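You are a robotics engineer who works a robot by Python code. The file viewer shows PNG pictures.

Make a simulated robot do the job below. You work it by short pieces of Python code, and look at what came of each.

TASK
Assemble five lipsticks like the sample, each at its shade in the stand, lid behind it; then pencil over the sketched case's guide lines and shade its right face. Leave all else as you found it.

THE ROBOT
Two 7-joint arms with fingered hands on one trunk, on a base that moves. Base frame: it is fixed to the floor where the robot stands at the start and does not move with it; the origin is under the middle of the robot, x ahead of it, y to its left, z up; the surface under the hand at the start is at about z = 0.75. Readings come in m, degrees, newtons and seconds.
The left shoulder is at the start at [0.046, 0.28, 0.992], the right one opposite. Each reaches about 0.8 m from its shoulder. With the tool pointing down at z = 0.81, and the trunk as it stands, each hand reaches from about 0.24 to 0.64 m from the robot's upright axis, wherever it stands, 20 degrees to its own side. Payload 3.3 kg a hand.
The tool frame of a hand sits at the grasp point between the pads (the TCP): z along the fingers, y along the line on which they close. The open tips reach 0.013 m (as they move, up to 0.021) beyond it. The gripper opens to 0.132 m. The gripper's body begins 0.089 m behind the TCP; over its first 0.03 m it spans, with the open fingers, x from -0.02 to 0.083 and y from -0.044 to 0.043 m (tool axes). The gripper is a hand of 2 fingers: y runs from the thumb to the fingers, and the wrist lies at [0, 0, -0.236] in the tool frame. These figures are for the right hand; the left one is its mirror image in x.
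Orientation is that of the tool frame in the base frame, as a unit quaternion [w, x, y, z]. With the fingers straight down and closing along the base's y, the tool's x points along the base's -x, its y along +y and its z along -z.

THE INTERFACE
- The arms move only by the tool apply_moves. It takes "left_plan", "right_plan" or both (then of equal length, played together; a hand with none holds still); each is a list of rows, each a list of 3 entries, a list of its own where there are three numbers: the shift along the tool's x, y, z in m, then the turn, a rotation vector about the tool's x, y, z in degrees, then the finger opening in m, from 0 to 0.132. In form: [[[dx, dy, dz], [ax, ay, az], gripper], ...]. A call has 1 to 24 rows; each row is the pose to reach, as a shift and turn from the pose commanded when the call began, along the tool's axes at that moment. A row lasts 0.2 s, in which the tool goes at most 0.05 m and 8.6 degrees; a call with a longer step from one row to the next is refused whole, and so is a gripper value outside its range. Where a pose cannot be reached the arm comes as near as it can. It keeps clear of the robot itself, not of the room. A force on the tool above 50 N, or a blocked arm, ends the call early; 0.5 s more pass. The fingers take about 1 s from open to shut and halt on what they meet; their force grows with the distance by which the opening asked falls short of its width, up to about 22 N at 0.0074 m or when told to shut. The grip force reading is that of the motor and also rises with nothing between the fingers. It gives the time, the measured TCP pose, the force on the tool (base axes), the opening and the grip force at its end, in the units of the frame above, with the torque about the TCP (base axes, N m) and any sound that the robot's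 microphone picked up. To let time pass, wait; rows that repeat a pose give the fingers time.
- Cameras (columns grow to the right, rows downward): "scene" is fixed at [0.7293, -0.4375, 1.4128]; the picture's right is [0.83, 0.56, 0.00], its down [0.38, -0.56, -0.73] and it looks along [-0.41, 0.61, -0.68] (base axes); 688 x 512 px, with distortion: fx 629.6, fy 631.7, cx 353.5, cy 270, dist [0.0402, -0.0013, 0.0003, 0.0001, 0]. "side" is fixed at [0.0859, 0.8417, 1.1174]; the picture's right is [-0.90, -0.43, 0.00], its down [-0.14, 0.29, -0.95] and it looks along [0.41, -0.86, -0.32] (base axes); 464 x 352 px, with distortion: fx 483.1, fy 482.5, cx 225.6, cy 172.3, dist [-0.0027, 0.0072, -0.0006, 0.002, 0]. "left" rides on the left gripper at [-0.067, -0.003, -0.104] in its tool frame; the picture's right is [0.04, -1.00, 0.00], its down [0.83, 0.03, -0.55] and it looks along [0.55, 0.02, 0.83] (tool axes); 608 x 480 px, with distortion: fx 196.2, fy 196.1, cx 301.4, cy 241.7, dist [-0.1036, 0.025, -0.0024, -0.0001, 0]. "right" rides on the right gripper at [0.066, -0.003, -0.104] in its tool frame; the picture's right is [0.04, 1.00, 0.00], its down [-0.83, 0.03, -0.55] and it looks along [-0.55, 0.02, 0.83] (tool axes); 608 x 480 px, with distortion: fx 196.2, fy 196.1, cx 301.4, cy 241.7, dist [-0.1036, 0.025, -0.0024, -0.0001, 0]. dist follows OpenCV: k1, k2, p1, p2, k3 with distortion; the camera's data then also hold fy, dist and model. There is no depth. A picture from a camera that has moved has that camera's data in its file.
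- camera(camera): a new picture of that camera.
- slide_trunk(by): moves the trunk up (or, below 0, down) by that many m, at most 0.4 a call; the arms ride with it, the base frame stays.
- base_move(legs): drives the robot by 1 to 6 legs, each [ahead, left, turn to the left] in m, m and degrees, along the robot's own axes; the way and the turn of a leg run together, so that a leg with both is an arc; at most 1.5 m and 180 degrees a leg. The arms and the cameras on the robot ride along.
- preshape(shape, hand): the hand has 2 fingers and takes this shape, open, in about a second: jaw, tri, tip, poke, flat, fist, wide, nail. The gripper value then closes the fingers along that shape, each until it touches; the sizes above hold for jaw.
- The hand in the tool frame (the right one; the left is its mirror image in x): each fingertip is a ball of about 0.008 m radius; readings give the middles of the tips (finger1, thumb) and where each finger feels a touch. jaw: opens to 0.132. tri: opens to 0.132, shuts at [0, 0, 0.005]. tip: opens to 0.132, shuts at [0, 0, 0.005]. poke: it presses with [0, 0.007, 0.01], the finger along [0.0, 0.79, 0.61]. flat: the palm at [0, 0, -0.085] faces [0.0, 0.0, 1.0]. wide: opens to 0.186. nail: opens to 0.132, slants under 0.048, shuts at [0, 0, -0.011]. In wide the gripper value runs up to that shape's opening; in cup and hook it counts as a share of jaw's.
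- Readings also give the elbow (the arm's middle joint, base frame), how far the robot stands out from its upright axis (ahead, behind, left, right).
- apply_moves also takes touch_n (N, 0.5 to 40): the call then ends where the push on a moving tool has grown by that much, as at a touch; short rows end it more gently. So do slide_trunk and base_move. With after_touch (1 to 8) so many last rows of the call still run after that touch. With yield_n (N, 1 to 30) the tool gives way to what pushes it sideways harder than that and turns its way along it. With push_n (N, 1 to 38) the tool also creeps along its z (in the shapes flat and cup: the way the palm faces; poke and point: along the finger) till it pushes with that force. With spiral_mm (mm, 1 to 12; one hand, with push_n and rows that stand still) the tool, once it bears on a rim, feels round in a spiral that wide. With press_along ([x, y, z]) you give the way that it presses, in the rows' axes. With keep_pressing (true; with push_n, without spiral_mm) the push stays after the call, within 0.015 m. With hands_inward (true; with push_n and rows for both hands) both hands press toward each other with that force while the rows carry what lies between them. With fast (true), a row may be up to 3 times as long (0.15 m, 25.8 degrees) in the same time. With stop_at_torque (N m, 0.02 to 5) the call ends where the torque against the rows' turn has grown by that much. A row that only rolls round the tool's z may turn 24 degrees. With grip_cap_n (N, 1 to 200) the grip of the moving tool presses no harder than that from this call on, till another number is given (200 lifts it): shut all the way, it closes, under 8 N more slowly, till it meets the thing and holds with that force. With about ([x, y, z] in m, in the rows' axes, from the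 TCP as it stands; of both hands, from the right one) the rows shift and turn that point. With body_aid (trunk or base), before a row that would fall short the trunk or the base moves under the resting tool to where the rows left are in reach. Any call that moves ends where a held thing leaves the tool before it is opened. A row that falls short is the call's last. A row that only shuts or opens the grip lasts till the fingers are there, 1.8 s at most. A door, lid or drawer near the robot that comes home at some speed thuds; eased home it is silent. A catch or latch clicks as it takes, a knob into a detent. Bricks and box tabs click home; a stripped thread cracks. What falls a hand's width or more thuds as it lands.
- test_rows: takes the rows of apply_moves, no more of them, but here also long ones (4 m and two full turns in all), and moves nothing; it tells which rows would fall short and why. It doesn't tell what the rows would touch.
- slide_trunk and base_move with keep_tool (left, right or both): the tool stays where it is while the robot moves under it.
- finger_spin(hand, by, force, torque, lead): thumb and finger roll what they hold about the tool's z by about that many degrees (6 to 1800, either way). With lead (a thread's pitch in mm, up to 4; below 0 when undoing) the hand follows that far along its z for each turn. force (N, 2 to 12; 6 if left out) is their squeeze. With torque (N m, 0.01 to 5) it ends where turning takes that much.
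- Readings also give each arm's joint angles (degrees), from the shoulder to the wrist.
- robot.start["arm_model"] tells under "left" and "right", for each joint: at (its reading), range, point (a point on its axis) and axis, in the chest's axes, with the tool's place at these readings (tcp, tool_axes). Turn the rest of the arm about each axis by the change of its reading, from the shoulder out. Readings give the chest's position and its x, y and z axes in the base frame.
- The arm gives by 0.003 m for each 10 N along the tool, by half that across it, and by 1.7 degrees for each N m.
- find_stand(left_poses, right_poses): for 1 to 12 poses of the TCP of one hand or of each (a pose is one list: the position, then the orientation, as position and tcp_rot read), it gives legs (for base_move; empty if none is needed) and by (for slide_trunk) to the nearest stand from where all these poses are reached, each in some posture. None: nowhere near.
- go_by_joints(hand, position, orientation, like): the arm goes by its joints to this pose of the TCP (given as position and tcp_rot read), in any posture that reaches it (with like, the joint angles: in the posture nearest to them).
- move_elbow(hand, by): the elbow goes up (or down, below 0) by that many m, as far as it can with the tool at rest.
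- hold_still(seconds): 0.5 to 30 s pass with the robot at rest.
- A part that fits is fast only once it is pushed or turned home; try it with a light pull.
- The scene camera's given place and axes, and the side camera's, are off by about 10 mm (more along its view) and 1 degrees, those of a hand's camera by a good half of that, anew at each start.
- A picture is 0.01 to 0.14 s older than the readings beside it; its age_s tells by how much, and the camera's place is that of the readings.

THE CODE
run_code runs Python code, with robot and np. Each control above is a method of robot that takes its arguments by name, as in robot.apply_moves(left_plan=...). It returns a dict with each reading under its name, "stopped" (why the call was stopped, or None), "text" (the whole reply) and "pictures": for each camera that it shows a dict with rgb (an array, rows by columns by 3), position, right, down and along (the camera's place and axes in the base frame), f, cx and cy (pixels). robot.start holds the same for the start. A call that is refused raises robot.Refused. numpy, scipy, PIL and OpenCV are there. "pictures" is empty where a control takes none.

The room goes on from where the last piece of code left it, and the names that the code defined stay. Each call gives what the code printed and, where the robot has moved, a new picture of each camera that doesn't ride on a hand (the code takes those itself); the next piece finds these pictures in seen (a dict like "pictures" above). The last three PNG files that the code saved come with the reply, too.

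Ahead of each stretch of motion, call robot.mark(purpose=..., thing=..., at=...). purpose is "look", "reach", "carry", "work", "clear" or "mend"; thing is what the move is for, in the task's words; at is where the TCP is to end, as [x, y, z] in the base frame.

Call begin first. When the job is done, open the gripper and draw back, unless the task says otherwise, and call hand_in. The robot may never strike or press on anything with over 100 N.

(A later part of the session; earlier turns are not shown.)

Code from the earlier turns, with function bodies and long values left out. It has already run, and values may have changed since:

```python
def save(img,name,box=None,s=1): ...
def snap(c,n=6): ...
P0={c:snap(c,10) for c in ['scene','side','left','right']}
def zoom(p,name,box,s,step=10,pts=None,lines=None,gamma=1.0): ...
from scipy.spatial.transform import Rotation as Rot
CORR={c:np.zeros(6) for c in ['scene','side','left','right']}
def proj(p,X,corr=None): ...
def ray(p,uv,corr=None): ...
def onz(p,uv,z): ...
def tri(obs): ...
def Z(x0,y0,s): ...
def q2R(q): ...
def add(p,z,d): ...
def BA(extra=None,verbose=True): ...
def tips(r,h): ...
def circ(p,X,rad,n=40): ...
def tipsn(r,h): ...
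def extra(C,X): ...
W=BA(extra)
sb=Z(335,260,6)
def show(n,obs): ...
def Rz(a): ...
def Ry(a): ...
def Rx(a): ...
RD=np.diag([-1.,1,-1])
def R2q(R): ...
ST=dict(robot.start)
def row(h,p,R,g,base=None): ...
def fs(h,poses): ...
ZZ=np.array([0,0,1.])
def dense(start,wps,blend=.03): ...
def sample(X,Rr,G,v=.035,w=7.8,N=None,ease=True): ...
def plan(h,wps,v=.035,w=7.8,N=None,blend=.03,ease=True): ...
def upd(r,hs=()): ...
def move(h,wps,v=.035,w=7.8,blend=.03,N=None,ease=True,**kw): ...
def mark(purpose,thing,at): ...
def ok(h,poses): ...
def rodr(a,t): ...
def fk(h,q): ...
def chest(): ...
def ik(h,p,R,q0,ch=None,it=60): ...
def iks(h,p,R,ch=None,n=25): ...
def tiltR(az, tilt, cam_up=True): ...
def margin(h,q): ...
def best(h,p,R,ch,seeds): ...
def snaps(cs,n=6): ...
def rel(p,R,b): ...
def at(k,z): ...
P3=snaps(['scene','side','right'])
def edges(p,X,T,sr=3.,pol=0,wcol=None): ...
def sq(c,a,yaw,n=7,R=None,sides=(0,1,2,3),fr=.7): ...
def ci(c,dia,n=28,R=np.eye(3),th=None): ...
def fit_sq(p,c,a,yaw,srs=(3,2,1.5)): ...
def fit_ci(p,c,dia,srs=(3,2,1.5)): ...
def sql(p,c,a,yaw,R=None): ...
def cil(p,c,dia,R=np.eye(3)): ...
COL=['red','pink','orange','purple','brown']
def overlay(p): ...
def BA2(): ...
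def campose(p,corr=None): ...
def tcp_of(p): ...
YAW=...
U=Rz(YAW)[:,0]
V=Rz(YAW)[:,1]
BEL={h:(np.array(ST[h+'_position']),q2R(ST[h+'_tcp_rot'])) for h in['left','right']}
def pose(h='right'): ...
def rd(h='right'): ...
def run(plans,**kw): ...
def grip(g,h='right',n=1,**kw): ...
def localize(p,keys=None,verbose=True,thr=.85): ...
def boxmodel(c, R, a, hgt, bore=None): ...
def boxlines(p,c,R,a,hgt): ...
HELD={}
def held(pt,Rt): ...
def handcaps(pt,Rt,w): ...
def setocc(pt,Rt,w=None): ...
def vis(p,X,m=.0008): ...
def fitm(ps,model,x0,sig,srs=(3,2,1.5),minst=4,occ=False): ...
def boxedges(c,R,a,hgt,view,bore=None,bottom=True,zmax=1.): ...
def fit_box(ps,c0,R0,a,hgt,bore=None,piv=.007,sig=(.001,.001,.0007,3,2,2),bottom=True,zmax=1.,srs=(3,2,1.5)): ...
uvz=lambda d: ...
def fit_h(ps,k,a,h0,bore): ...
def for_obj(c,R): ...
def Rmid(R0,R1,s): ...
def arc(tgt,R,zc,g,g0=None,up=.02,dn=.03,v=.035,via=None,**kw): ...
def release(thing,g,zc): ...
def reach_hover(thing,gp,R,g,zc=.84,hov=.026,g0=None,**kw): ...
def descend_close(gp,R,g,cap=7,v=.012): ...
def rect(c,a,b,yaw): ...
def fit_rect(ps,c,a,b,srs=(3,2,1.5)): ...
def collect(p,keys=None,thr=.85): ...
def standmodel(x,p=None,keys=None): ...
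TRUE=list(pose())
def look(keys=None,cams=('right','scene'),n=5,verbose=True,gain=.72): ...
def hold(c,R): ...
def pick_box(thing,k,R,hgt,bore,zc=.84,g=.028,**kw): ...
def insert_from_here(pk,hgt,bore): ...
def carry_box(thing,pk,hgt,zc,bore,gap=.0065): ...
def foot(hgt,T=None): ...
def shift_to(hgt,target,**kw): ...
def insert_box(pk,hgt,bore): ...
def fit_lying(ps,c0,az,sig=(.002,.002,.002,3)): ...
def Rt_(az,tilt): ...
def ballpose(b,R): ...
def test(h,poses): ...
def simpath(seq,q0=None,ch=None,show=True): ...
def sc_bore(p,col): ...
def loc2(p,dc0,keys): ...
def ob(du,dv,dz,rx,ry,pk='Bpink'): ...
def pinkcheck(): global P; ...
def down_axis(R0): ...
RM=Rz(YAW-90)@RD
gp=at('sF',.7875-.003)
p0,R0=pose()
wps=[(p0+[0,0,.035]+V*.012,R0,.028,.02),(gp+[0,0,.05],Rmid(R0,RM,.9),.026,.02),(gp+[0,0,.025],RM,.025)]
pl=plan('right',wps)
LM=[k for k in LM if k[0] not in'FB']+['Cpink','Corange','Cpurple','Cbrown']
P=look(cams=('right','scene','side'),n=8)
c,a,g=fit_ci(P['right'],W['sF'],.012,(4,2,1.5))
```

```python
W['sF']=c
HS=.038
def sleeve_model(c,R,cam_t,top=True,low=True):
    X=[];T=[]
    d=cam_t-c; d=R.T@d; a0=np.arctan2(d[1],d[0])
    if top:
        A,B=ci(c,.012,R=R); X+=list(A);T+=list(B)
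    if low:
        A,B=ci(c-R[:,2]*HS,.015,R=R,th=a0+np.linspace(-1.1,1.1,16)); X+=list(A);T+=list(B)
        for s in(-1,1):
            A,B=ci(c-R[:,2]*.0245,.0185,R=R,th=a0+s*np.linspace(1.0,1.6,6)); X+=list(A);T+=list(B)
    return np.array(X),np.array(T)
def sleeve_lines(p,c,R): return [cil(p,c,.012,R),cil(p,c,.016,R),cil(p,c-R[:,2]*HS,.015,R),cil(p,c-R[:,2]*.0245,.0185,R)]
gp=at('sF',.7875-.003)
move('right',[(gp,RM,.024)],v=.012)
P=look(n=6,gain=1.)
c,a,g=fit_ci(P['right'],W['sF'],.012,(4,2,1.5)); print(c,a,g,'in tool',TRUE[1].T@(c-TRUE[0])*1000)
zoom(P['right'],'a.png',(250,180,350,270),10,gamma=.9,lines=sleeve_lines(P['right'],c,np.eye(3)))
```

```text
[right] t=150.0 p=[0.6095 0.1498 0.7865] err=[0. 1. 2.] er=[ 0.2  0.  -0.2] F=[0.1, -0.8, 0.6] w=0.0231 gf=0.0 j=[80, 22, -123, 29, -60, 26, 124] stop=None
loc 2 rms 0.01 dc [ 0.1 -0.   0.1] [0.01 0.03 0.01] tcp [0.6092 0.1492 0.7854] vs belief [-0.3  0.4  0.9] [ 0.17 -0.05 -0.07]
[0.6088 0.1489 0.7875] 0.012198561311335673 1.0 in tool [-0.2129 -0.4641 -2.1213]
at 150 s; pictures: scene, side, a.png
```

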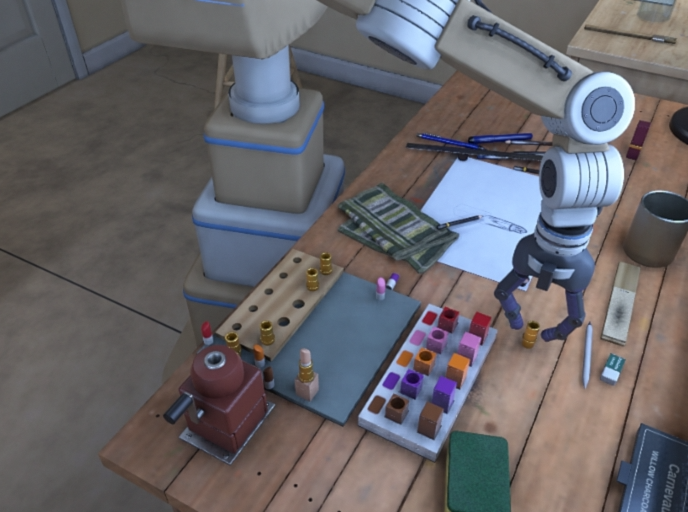

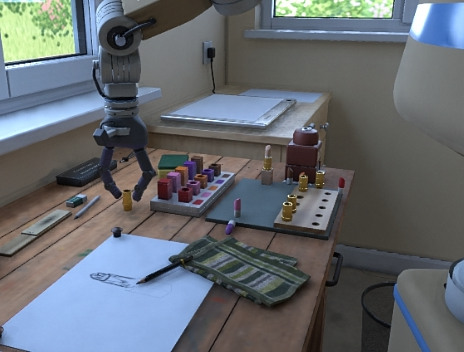

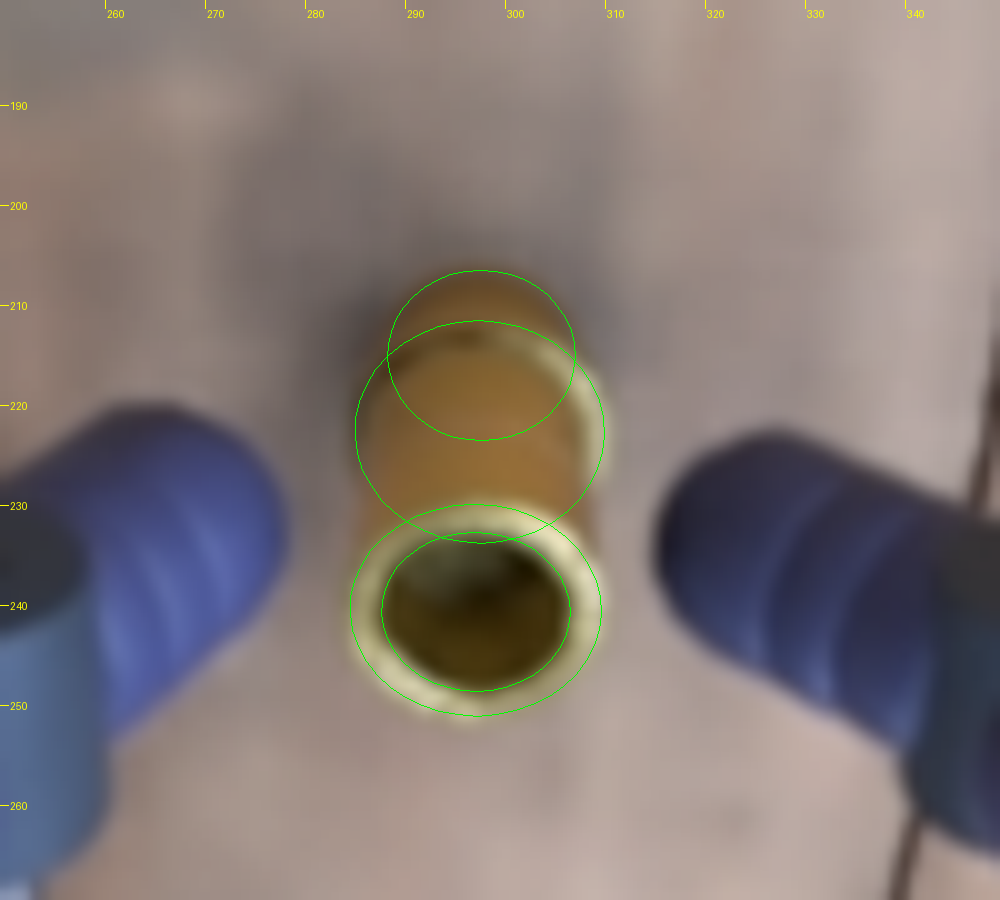

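```python
def fit_sleeve(ps,c0,R0,sig=(.001,.001,.0003,1.5,2),srs=(2.5,1.5),piv=.007,**kw):
    def un(x):
        R=R0@Rot.from_rotvec(np.radians([x[3],x[4],0])).as_matrix(); return c0+R0@x[:3]-R0[:,2]*piv+R[:,2]*piv,R
    ct={id(p):campose(p)[1] for p in ps}
    x,g=fitm(ps,lambda x,p:sleeve_model(*un(x),ct[id(p)],**kw),np.zeros(5),sig,srs=srs,occ=True)
    return (*un(x),x,g)
for col in COL:
    c_,a,g=sc_bore(P['scene'],col); print(col,uvz(c_-W['F'+col])[:2],round(a*1000,1),round(g,2))
    if g>.8: W['C'+col]=c_-.0002*U-.0002*V
grip(0.,grip_cap_n=7); print(ST.get('right_touch'))
P=look(n=6,gain=1.)
c,R,x,g=fit_sleeve([P['right']],np.r_[c[:2],.7875],Rz(YAW)); print((x[:3]*1000).round(2),x[3:].round(2),g); hold(c,R)
zoom(P['right'],'b.png',(250,180,350,270),8,gamma=.9,lines=sleeve_lines(P['right'],c,R))
def carry_round(thing,tk,hgt,zc,Rh,gap=.005,cap=20,straighten=True,**kw):
    Rr=Rh@HELD['R']; ax=np.cross(Rr[:,2],ZZ)
    hR=Rot.from_rotvec(ax).as_matrix()@Rh if straighten else Rh
    hp=W[tk]+[0,0,gap]-hR@(HELD['c']-HELD['R'][:,2]*hgt)
    mark('carry',thing,hp-[0,0,gap+.011]); return arc(hp,hR,zc,0.,up=.025,dn=.025,grip_cap_n=cap,**kw)
carry_round('gold sleeve','Cred',HS,.856,RM)
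P=look(cams=('right','scene','side'),n=8)
c,R,x,g=fit_sleeve([P['right']],*held(*TRUE),sig=(.0005,.0003,.0001,.4,1),srs=(1.5,1.2)); print((x[:3]*1000).round(2),x[3:].round(2),g); hold(c,R)
print('foot-bore',uvz(foot(HS)-W['Cred']))
zoom(P['right'],'a.png',(250,175,350,270),10,gamma=.9,lines=sleeve_lines(P['right'],c,R)+[cil(P['right'],W['Cred'],.016)])
zoom(P['scene'],'c.png',(425,280,480,335),16,gamma=.9,lines=sleeve_lines(P['scene'],c,R)+[cil(P['scene'],W['Cred'],.016)])
```

```text
red [-0.6   0.95] 15.6 0.54
pink [0.29 0.35] 15.8 1.0
orange [0.38 0.49] 16.1 1.0
purple [0.51 1.37] 15.9 1.0
brown [0.09 0.37] 16.2 0.89
[right] t=151.2 p=[0.6097 0.1498 0.7865] err=[0.5 0.6 1.1] er=[ 0.1 -0.  -0.1] F=[1.0, 0.0, -0.4] w=0.0117 gf=7.3 j=[80, 22, -123, 29, -60, 26, 124] stop=None
[[-0.0002, 0.0079, 0.0054], [0.0, -0.0072, 0.006]]
loc 2 rms 0.03 dc [-0.  -0.   0.1] [0.04 0.07 0.  ] tcp [0.6094 0.1493 0.7854] vs belief [0.2 0.1 0. ] [ 0.04 -0.07  0.04]
[ 0.07 -0.3   0.08] [0.72 0.89] 0.9555555555555556
[right] t=153.7 p=[0.5113 0.1022 0.8302] err=[-0.2  0.9 -0. ] er=[-0.2  0.4 -0. ] F=[-0.3, -0.1, 0.1] w=0.0108 gf=20.4 j=[89, 54, -110, 90, -68, -2, 143] stop=None
loc 12 rms 0.21 dc [ 0.3 -1.1 -0.3] [ 0.16 -0.08 -0.1 ] tcp [0.5123 0.1022 0.8303] vs belief [0.8 0.9 0. ] [-0.19  0.56  0.06]
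[0.85 0.07 0.  ] [0.26 0.6 ] 0.9523809523809523
foot-bore [1.06 0.97 5.04]
at 154 s; pictures: scene, side, b.png, a.png, c.png
```

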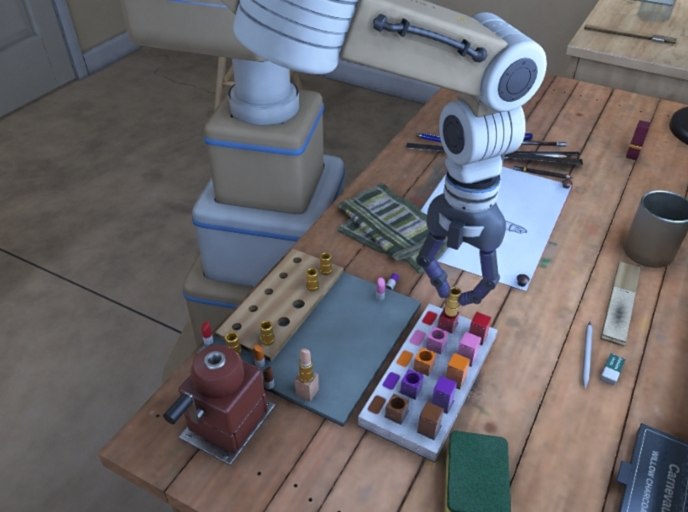

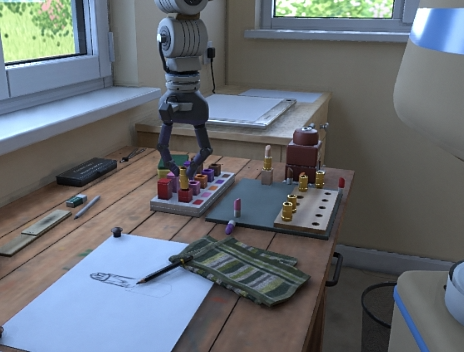

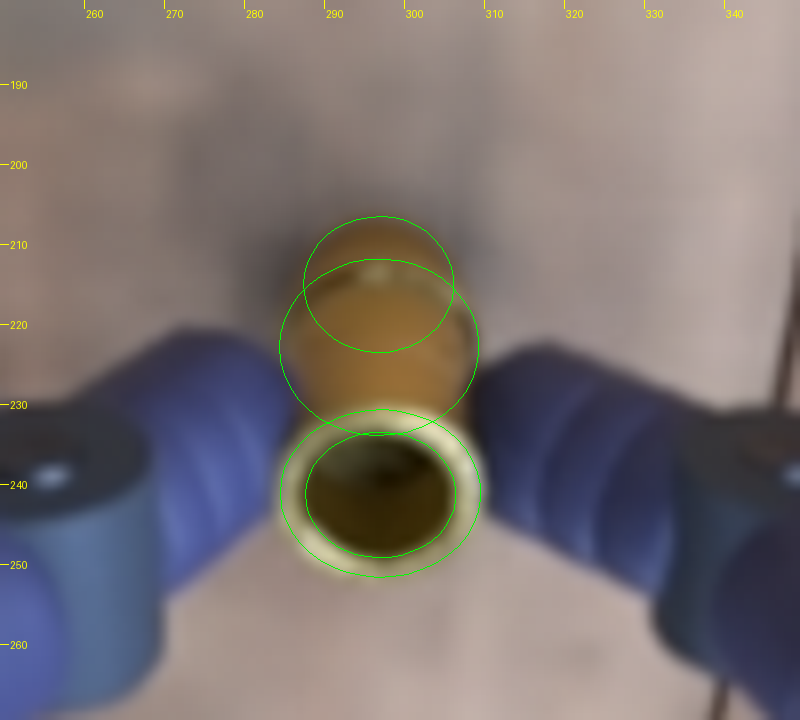

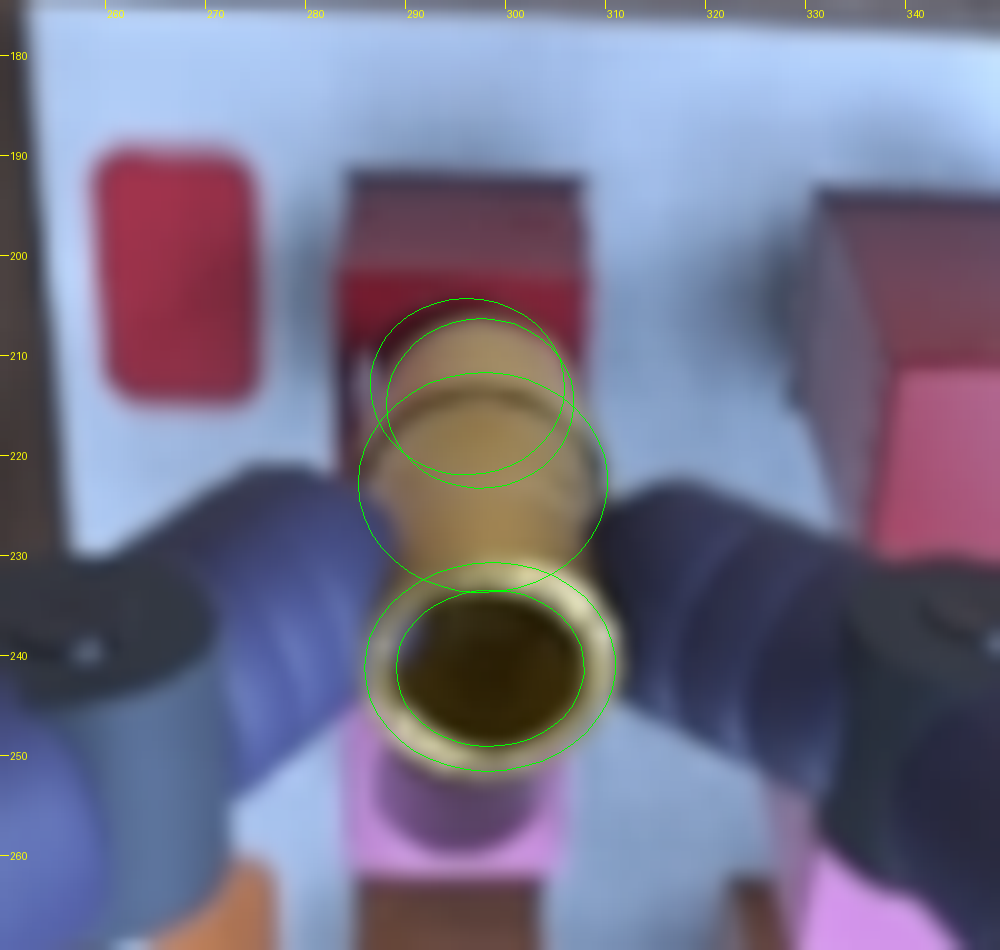

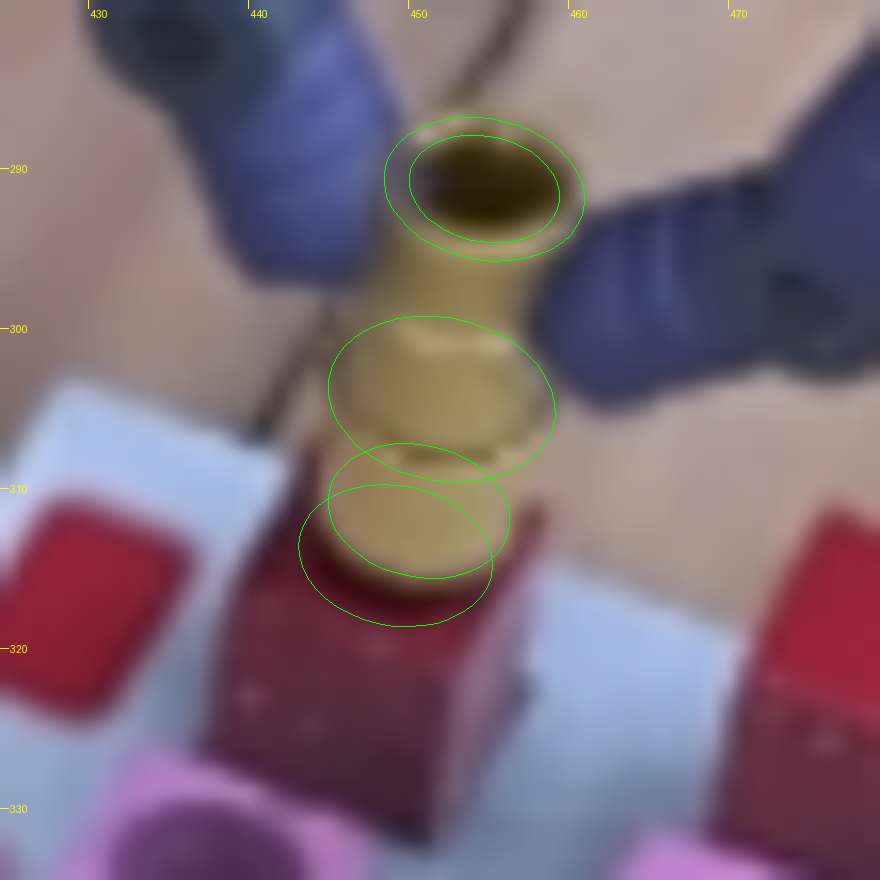

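```python
P=snaps(('right','scene','side'),6)
zoom(P['right'],'a.png',(0,0,608,480),2,step=50)
zoom(P['scene'],'b.png',(0,0,688,512),2,step=50)
zoom(P['right'],'c.png',(230,160,380,300),7)
```

```text
at 154 s; pictures: a.png, b.png, c.png
```

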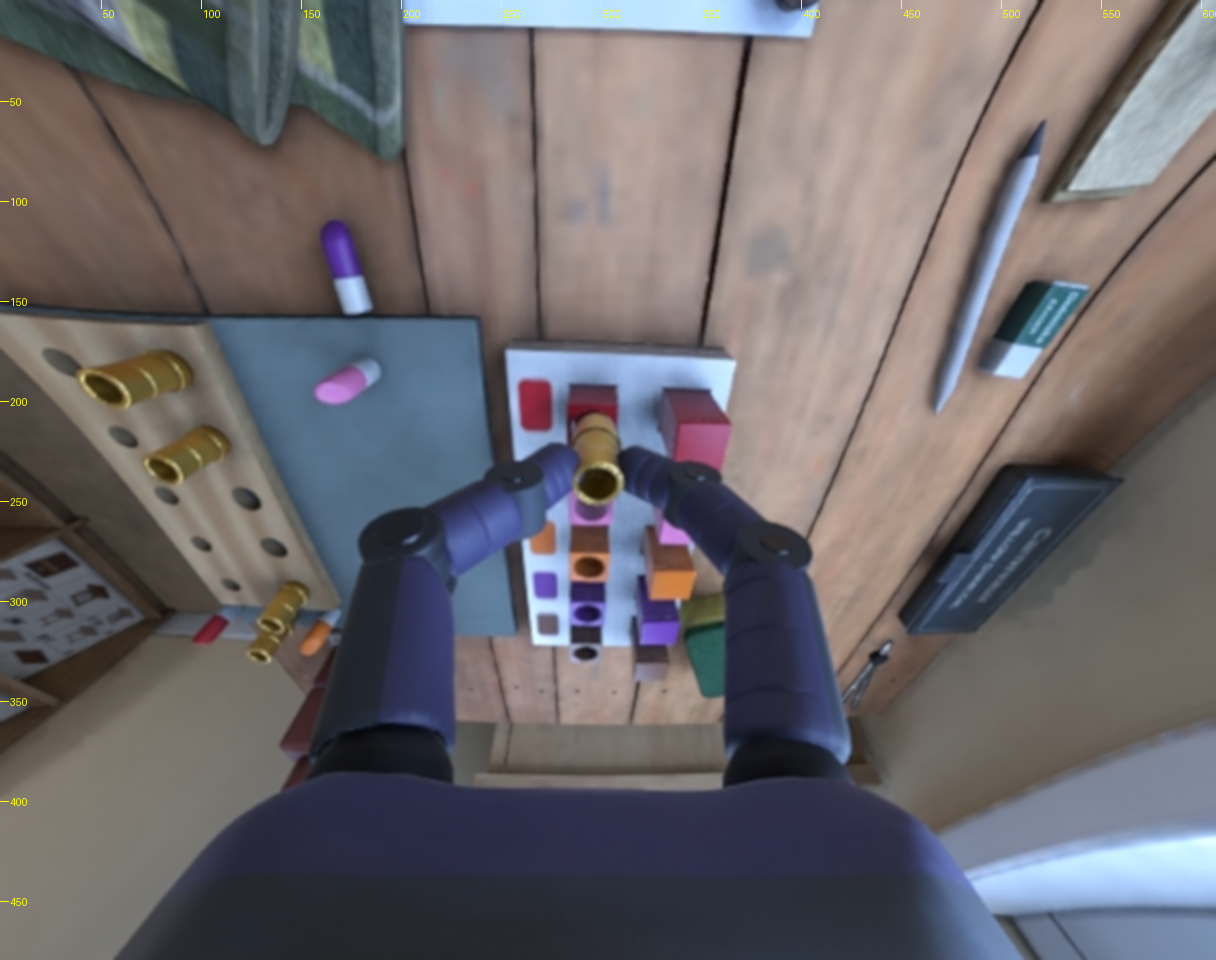

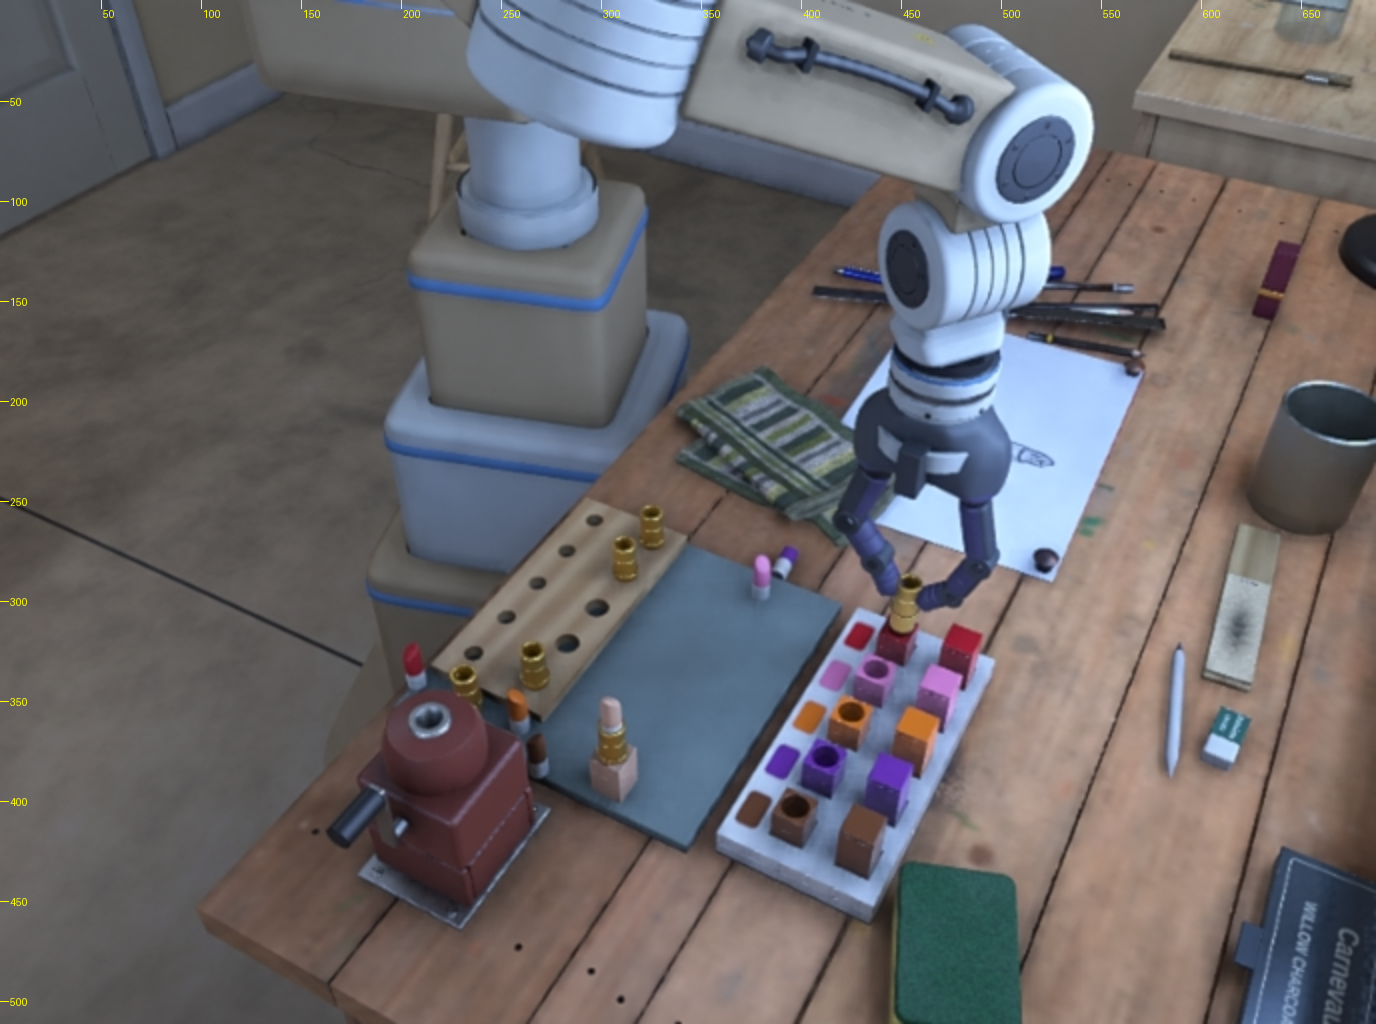

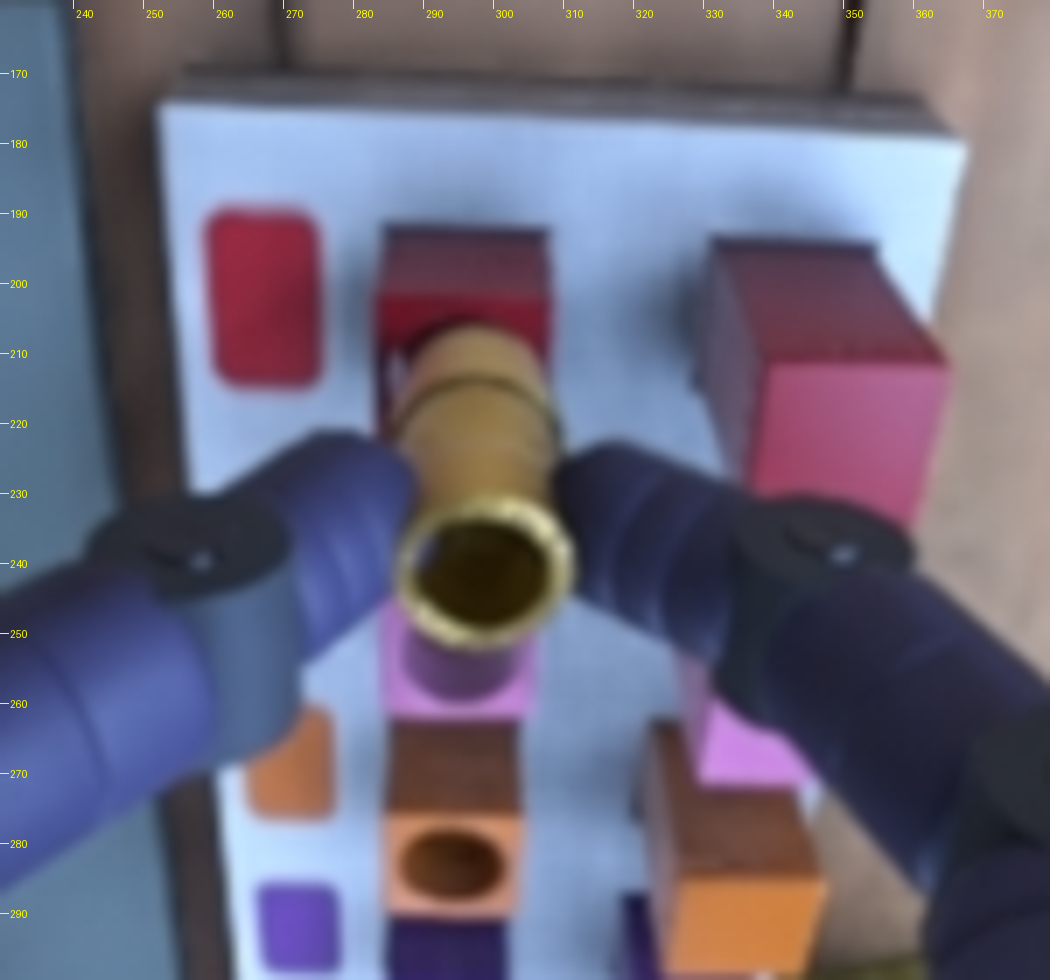

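```python
print(LM); print(CORR)
c,R=held(*TRUE); print(c,R[:,2],uvz(foot(HS)-W['Cred']))
zoom(P['right'],'a.png',(265,180,335,260),12,lines=sleeve_lines(P['right'],c,R)+[cil(P['right'],W['Cred'],.016),sql(P['right'],W['Cred'],.021,YAW)],gamma=.7)
zoom(P['scene'],'b.png',(420,275,490,345),13,lines=sleeve_lines(P['scene'],c,R)+[cil(P['scene'],W['Cred'],.016),sql(P['scene'],W['Cred'],.021,YAW)],gamma=.7)
zoom(P['side'],'c.png',(0,0,464,352),2,step=50)
```

```text
['H2', 'H3', 'h0', 'h1', 'h2', 'h3', 'h4', 'wred', 'wpink', 'worange', 'wpurple', 'wbrown', 'Cpink', 'Corange', 'Cpurple', 'Cbrown']
{'scene': array([-0.0086,  0.0102,  0.004 , -0.0071,  0.004 , -0.0158]), 'side': array([ 0.0067,  0.0025,  0.0048, -0.0018,  0.0049, -0.0096]), 'left': array([-0.0004,  0.0063, -0.0017, -0.0004, -0.0004, -0.0002]), 'right': array([ 0.0022,  0.0006, -0.0029,  0.0084,  0.0067, -0.001 ])}
[0.5128 0.1016 0.8324] [ 0.0206 -0.      0.9998] [1.06 0.97 5.04]
at 154 s; pictures: a.png, b.png, c.png
```

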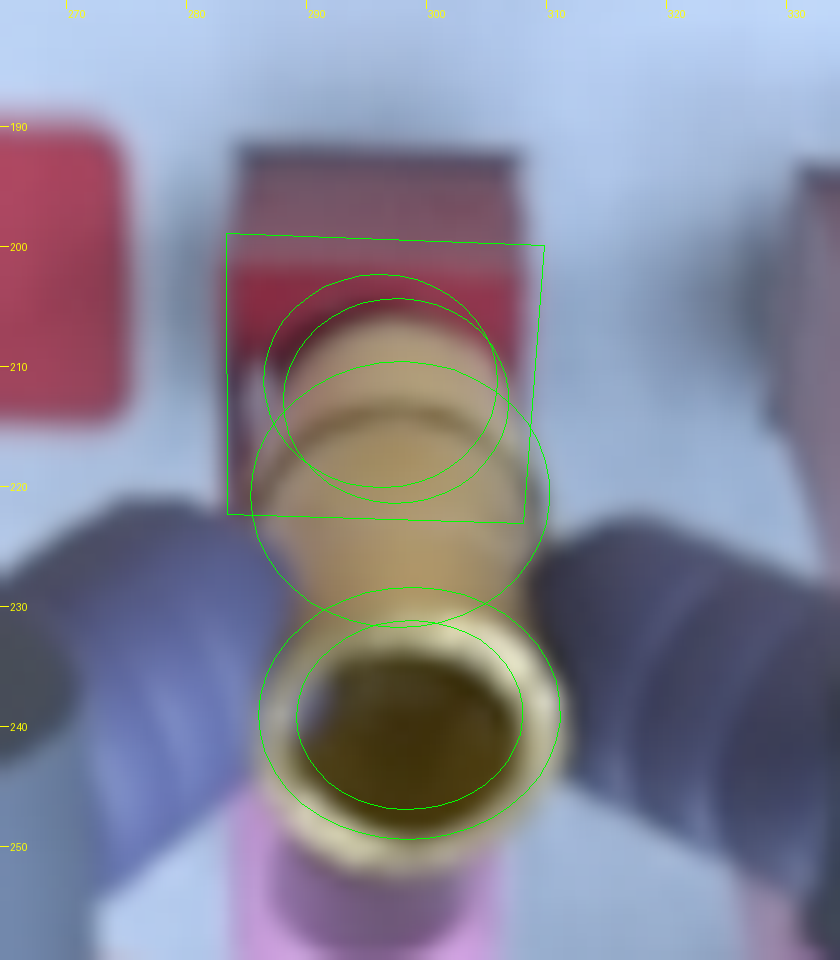

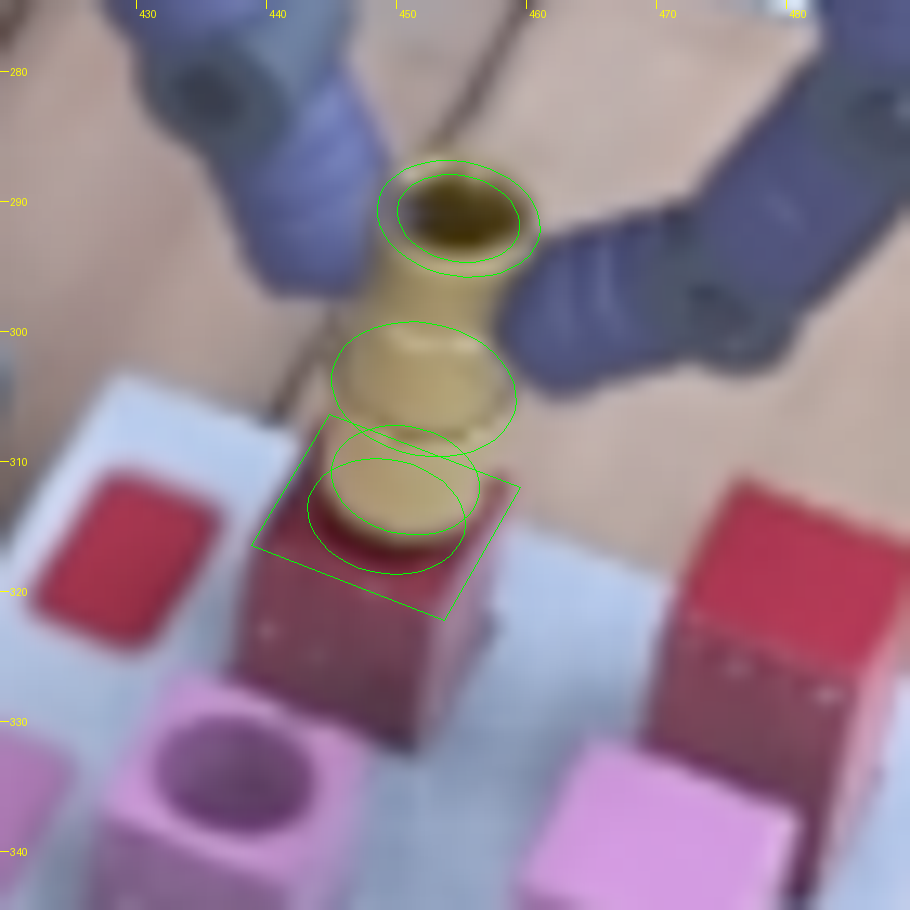

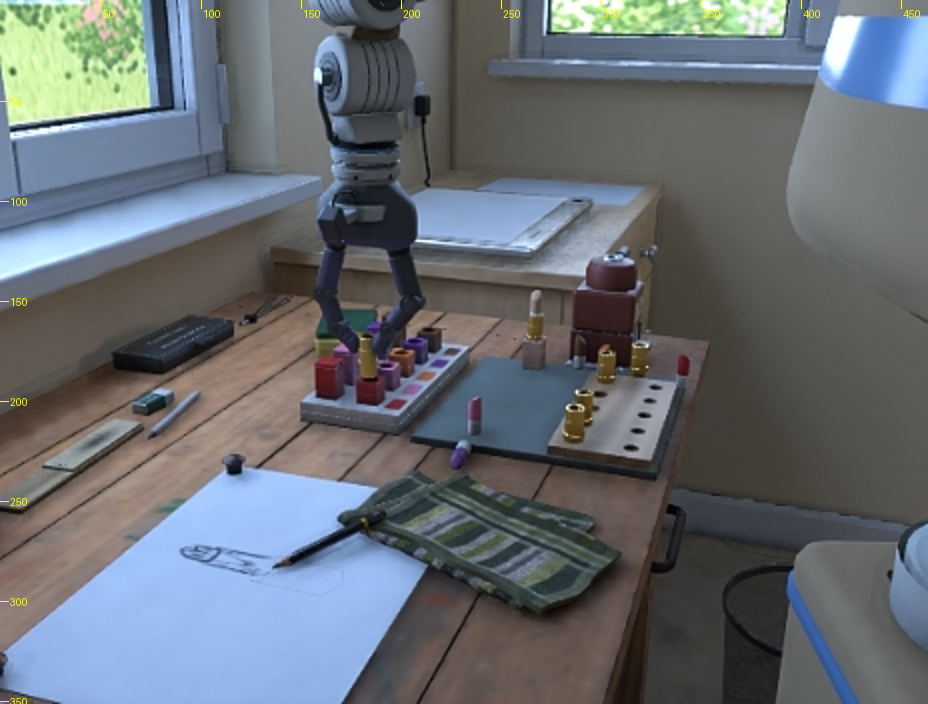

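```python
P=look(verbose=True)
print(uvz(foot(HS)-W['Cred']))
p0,R0=pose()
tp,_=shift_to(HS,W['Cred']+V*.00025+[0,0,.002])
print(uvz(tp-p0))
pl=[(tp,R0,0.),(tp,R0,0.)]+[(tp-[0,0,d],R0,0.) for d in (.002,.004,.006,.008,.010,.012)]
r=run({'right':pl},touch_n=3,grip_cap_n=20)
print(r['text'][-700:])
```

```text
loc 13 rms 0.2 dc [ 0.4 -1.1  0. ] [ 0.2  -0.14 -0.12] tcp [0.5123 0.1021 0.8299] vs belief [ 0.3  0.1 -0.3] [-0.02  0.23  0.  ]
[1.03 0.85 4.71]
[-0.99 -0.58 -2.8 ]
[right] t=155.6 p=[0.5106 0.1012 0.8232] err=[-0.7 -0.2  8. ] er=[-0.  -0.2 -0.1] F=[-0.7, 0.1, -0.3] w=0.0108 gf=20.2 j=[88, 54, -110, 90, -67, -3, 143] stop=stopped in row 7 (right hand): the force on the tool changed by as much as was asked; the commanded pose now lies on the row's line, as far along as the tool got
0.0052], [0.0001, -0.0122, 0.0042]]
right_touch: [[-0.0009, 0.0092, 0.0046], [-0.0008, -0.0075, 0.005]]
right_joint angles: [87.8, 53.9, -110.2, 89.7, -67.2, -2.9, 142.7]
right_elbow: [0.3873, -0.0436, 1.2111]
right joints allow a turn about the tool's z of: [30.0, -320.0]
trunk travel left (down, up): [-0.512, 0.249]
robot x, y, heading: [-0.0065, 0.3318, 23.0]
stands out: [0.524, 0.296, 0.373, 0.571]
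chest position: [0.0019, 0.3345, 1.2294]
chest axes: [[0.9181, 0.3957, -0.021], [-0.3957, 0.9184, 0.0012], [0.0198, 0.0072, 0.9998]]
stopped in row 7 (right hand): the force on the tool changed by as much as was asked; the commanded pose now lies on the row's line, as far along as the tool got
at 156 s; pictures: scene, side
```

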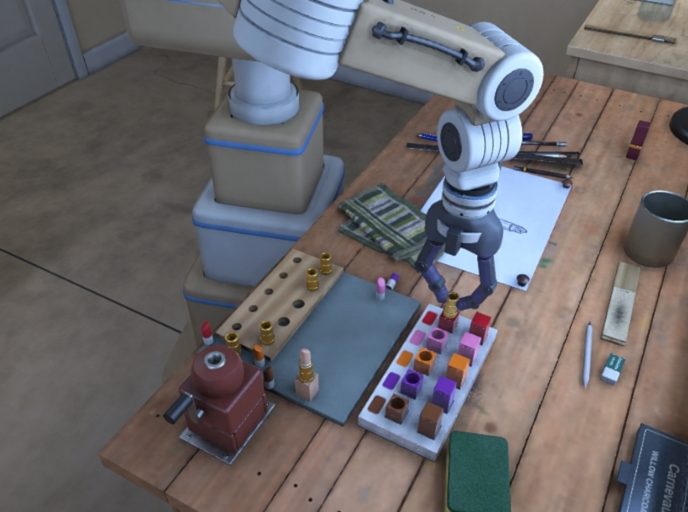

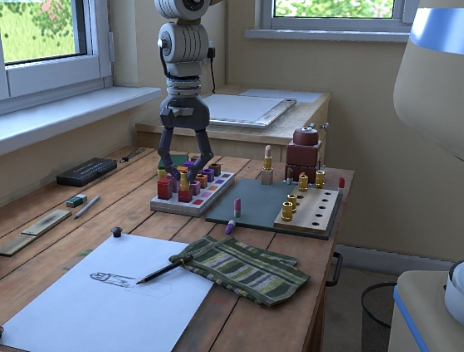

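```python
P=look(verbose=True)
c,R=held(*TRUE); print(uvz(foot(HS)-W['Cred']))
c2,R2,x,g=fit_sleeve([P['right'],P['scene']],c,R,low=False); print(uvz(c2-c),x,g)
zoom(P['right'],'a.png',(265,180,335,260),12,gamma=.7)
zoom(P['scene'],'b.png',(420,275,490,345),13,gamma=.7)
zoom(P['right'],'c.png',(265,180,335,260),12,lines=sleeve_lines(P['right'],c,R)+[cil(P['right'],W['Cred'],.016),sql(P['right'],W['Cred'],.021,YAW)],gamma=.7)
```

```text
loc 10 rms 0.19 dc [ 1.2 -0.9  0.2] [ 0.28 -0.14 -0.14] tcp [0.5113 0.1006 0.8214] vs belief [ 0.7 -0.6 -1.8] [0.02 0.22 0.1 ]
[-0.15 -0.51 -3.8 ]
[0.06 0.16 0.33] [ 0.0002  0.0001  0.0003 -0.1034 -1.0153] 0.9473684210526315
at 156 s; pictures: a.png, b.png, c.png
```

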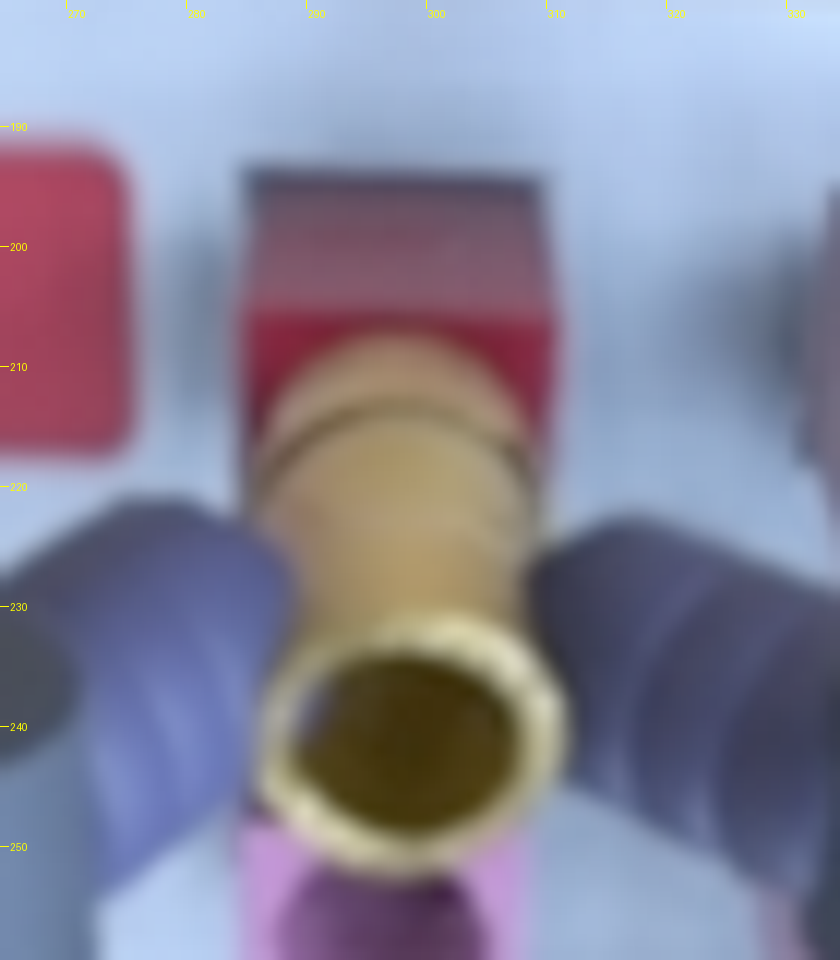

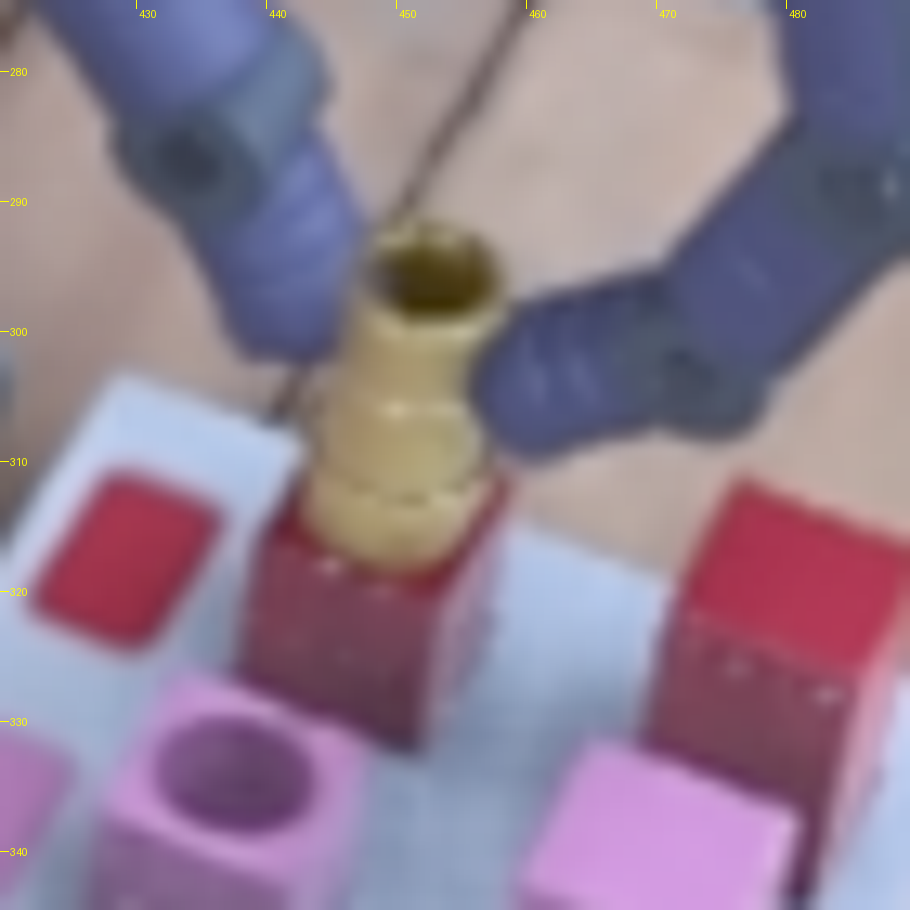

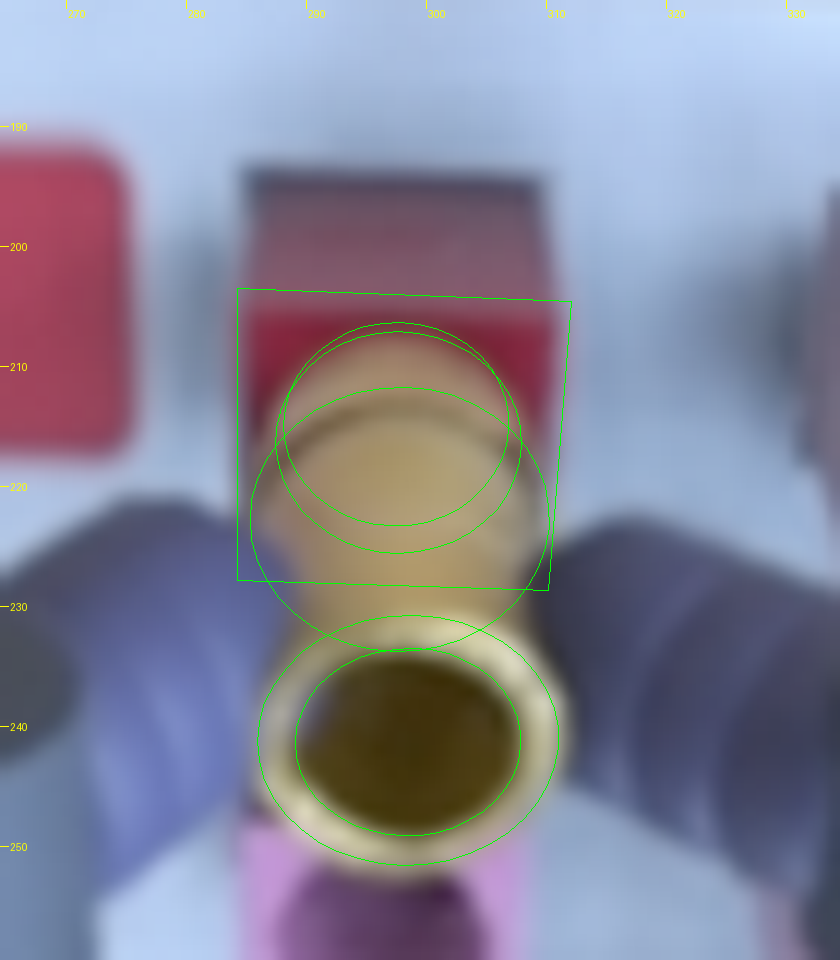

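```python
p0,R0=pose()
mark('work','press the gold sleeve home in the red case',p0-[0,0,.008])
r=run({'right':[(p0,R0,0.)]*7},push_n=12,press_along=down_axis(R0),grip_cap_n=20)
print(r['text'])
P=look(verbose=True)
c,R=held(*TRUE); print(uvz(foot(HS)-W['Cred']))
c2,R2,x,g=fit_sleeve([P['right'],P['scene']],c,R,low=False); print(uvz(c2-c),x,g,c2)
zoom(P['right'],'a.png',(265,180,335,260),12,gamma=.7)
zoom(P['scene'],'b.png',(420,275,490,345),13,gamma=.7)
```

```text
>> heard: snap
[right] t=157.2 p=[0.511  0.1017 0.8146] err=[-0.1  0.9 -7.3] er=[-0.  -0.3 -0.1] F=[-2.0, 0.1, 7.0] w=0.0109 gf=19.9 j=[86, 53, -110, 88, -66, -3, 142] stop=None
time: 157.2
left_position: [0.3042, 0.7041, 1.1719]
left_tcp_rot: [-0.001, -0.202, 0.979, 0.001]
left_contact_force: [0.9, -0.2, -0.1]
left_mean force: [0.02, -0.16, -0.27]
left_ft_torque: [0.01, -0.02, -0.01]
left_gripper_width: 0.1319
left_gripper_force: 0.1
left_shape: jaw
left_fingertips: [[0.0004, 0.0736, 0.005], [0.0007, -0.0749, 0.0053]]
left_joint angles: [141.6, 8.1, -132.0, 71.9, -80.5, 56.4, -130.9]
left_elbow: [0.0784, 0.6975, 1.4469]
right_position: [0.511, 0.1017, 0.8146]
right_tcp_rot: [0.009, 0.667, 0.745, 0.001]
right_contact_force: [-2.0, 0.1, 7.0]
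right_mean force: [-0.65, 0.11, 5.92]
right_ft_torque: [0.01, 0.02, 0.0]
right_gripper_width: 0.0109
right_gripper_force: 19.9
right_shape: jaw
right_fingertips: [[0.0008, 0.0127, 0.0052], [0.0001, -0.0122, 0.0042]]
right_touch: [[0.0003, 0.0091, 0.0057], [-0.0005, -0.0072, 0.0056]]
right_joint angles: [86.5, 53.3, -110.3, 88.3, -66.1, -3.1, 141.9]
right_elbow: [0.3892, -0.037, 1.2064]
right joints allow a turn about the tool's z of: [30.0, -320.0]
trunk travel left (down, up): [-0.512, 0.249]
robot x, y, heading: [-0.0065, 0.3318, 23.0]
stands out: [0.524, 0.296, 0.374, 0.569]
chest position: [0.0011, 0.3353, 1.2298]
chest axes: [[0.9182, 0.3956, -0.0204], [-0.3957, 0.9184, 0.0007], [0.019, 0.0075, 0.9998]]
heard: snap
loc 13 rms 0.22 dc [ 0.2 -1.5  1.9] [ 0.19 -0.26 -0.25] tcp [0.5118 0.1005 0.8134] vs belief [ 0.8 -1.2 -1.2] [0.02 0.44 0.14]
[  0.35  -0.61 -11.81]
[0.04 0.5  1.27] [ 0.0001  0.0005  0.0013 -0.2079 -0.7171] 0.9772727272727273 [0.5124 0.1005 0.8168]
at 157 s; pictures: scene, side, a.png, b.png
```

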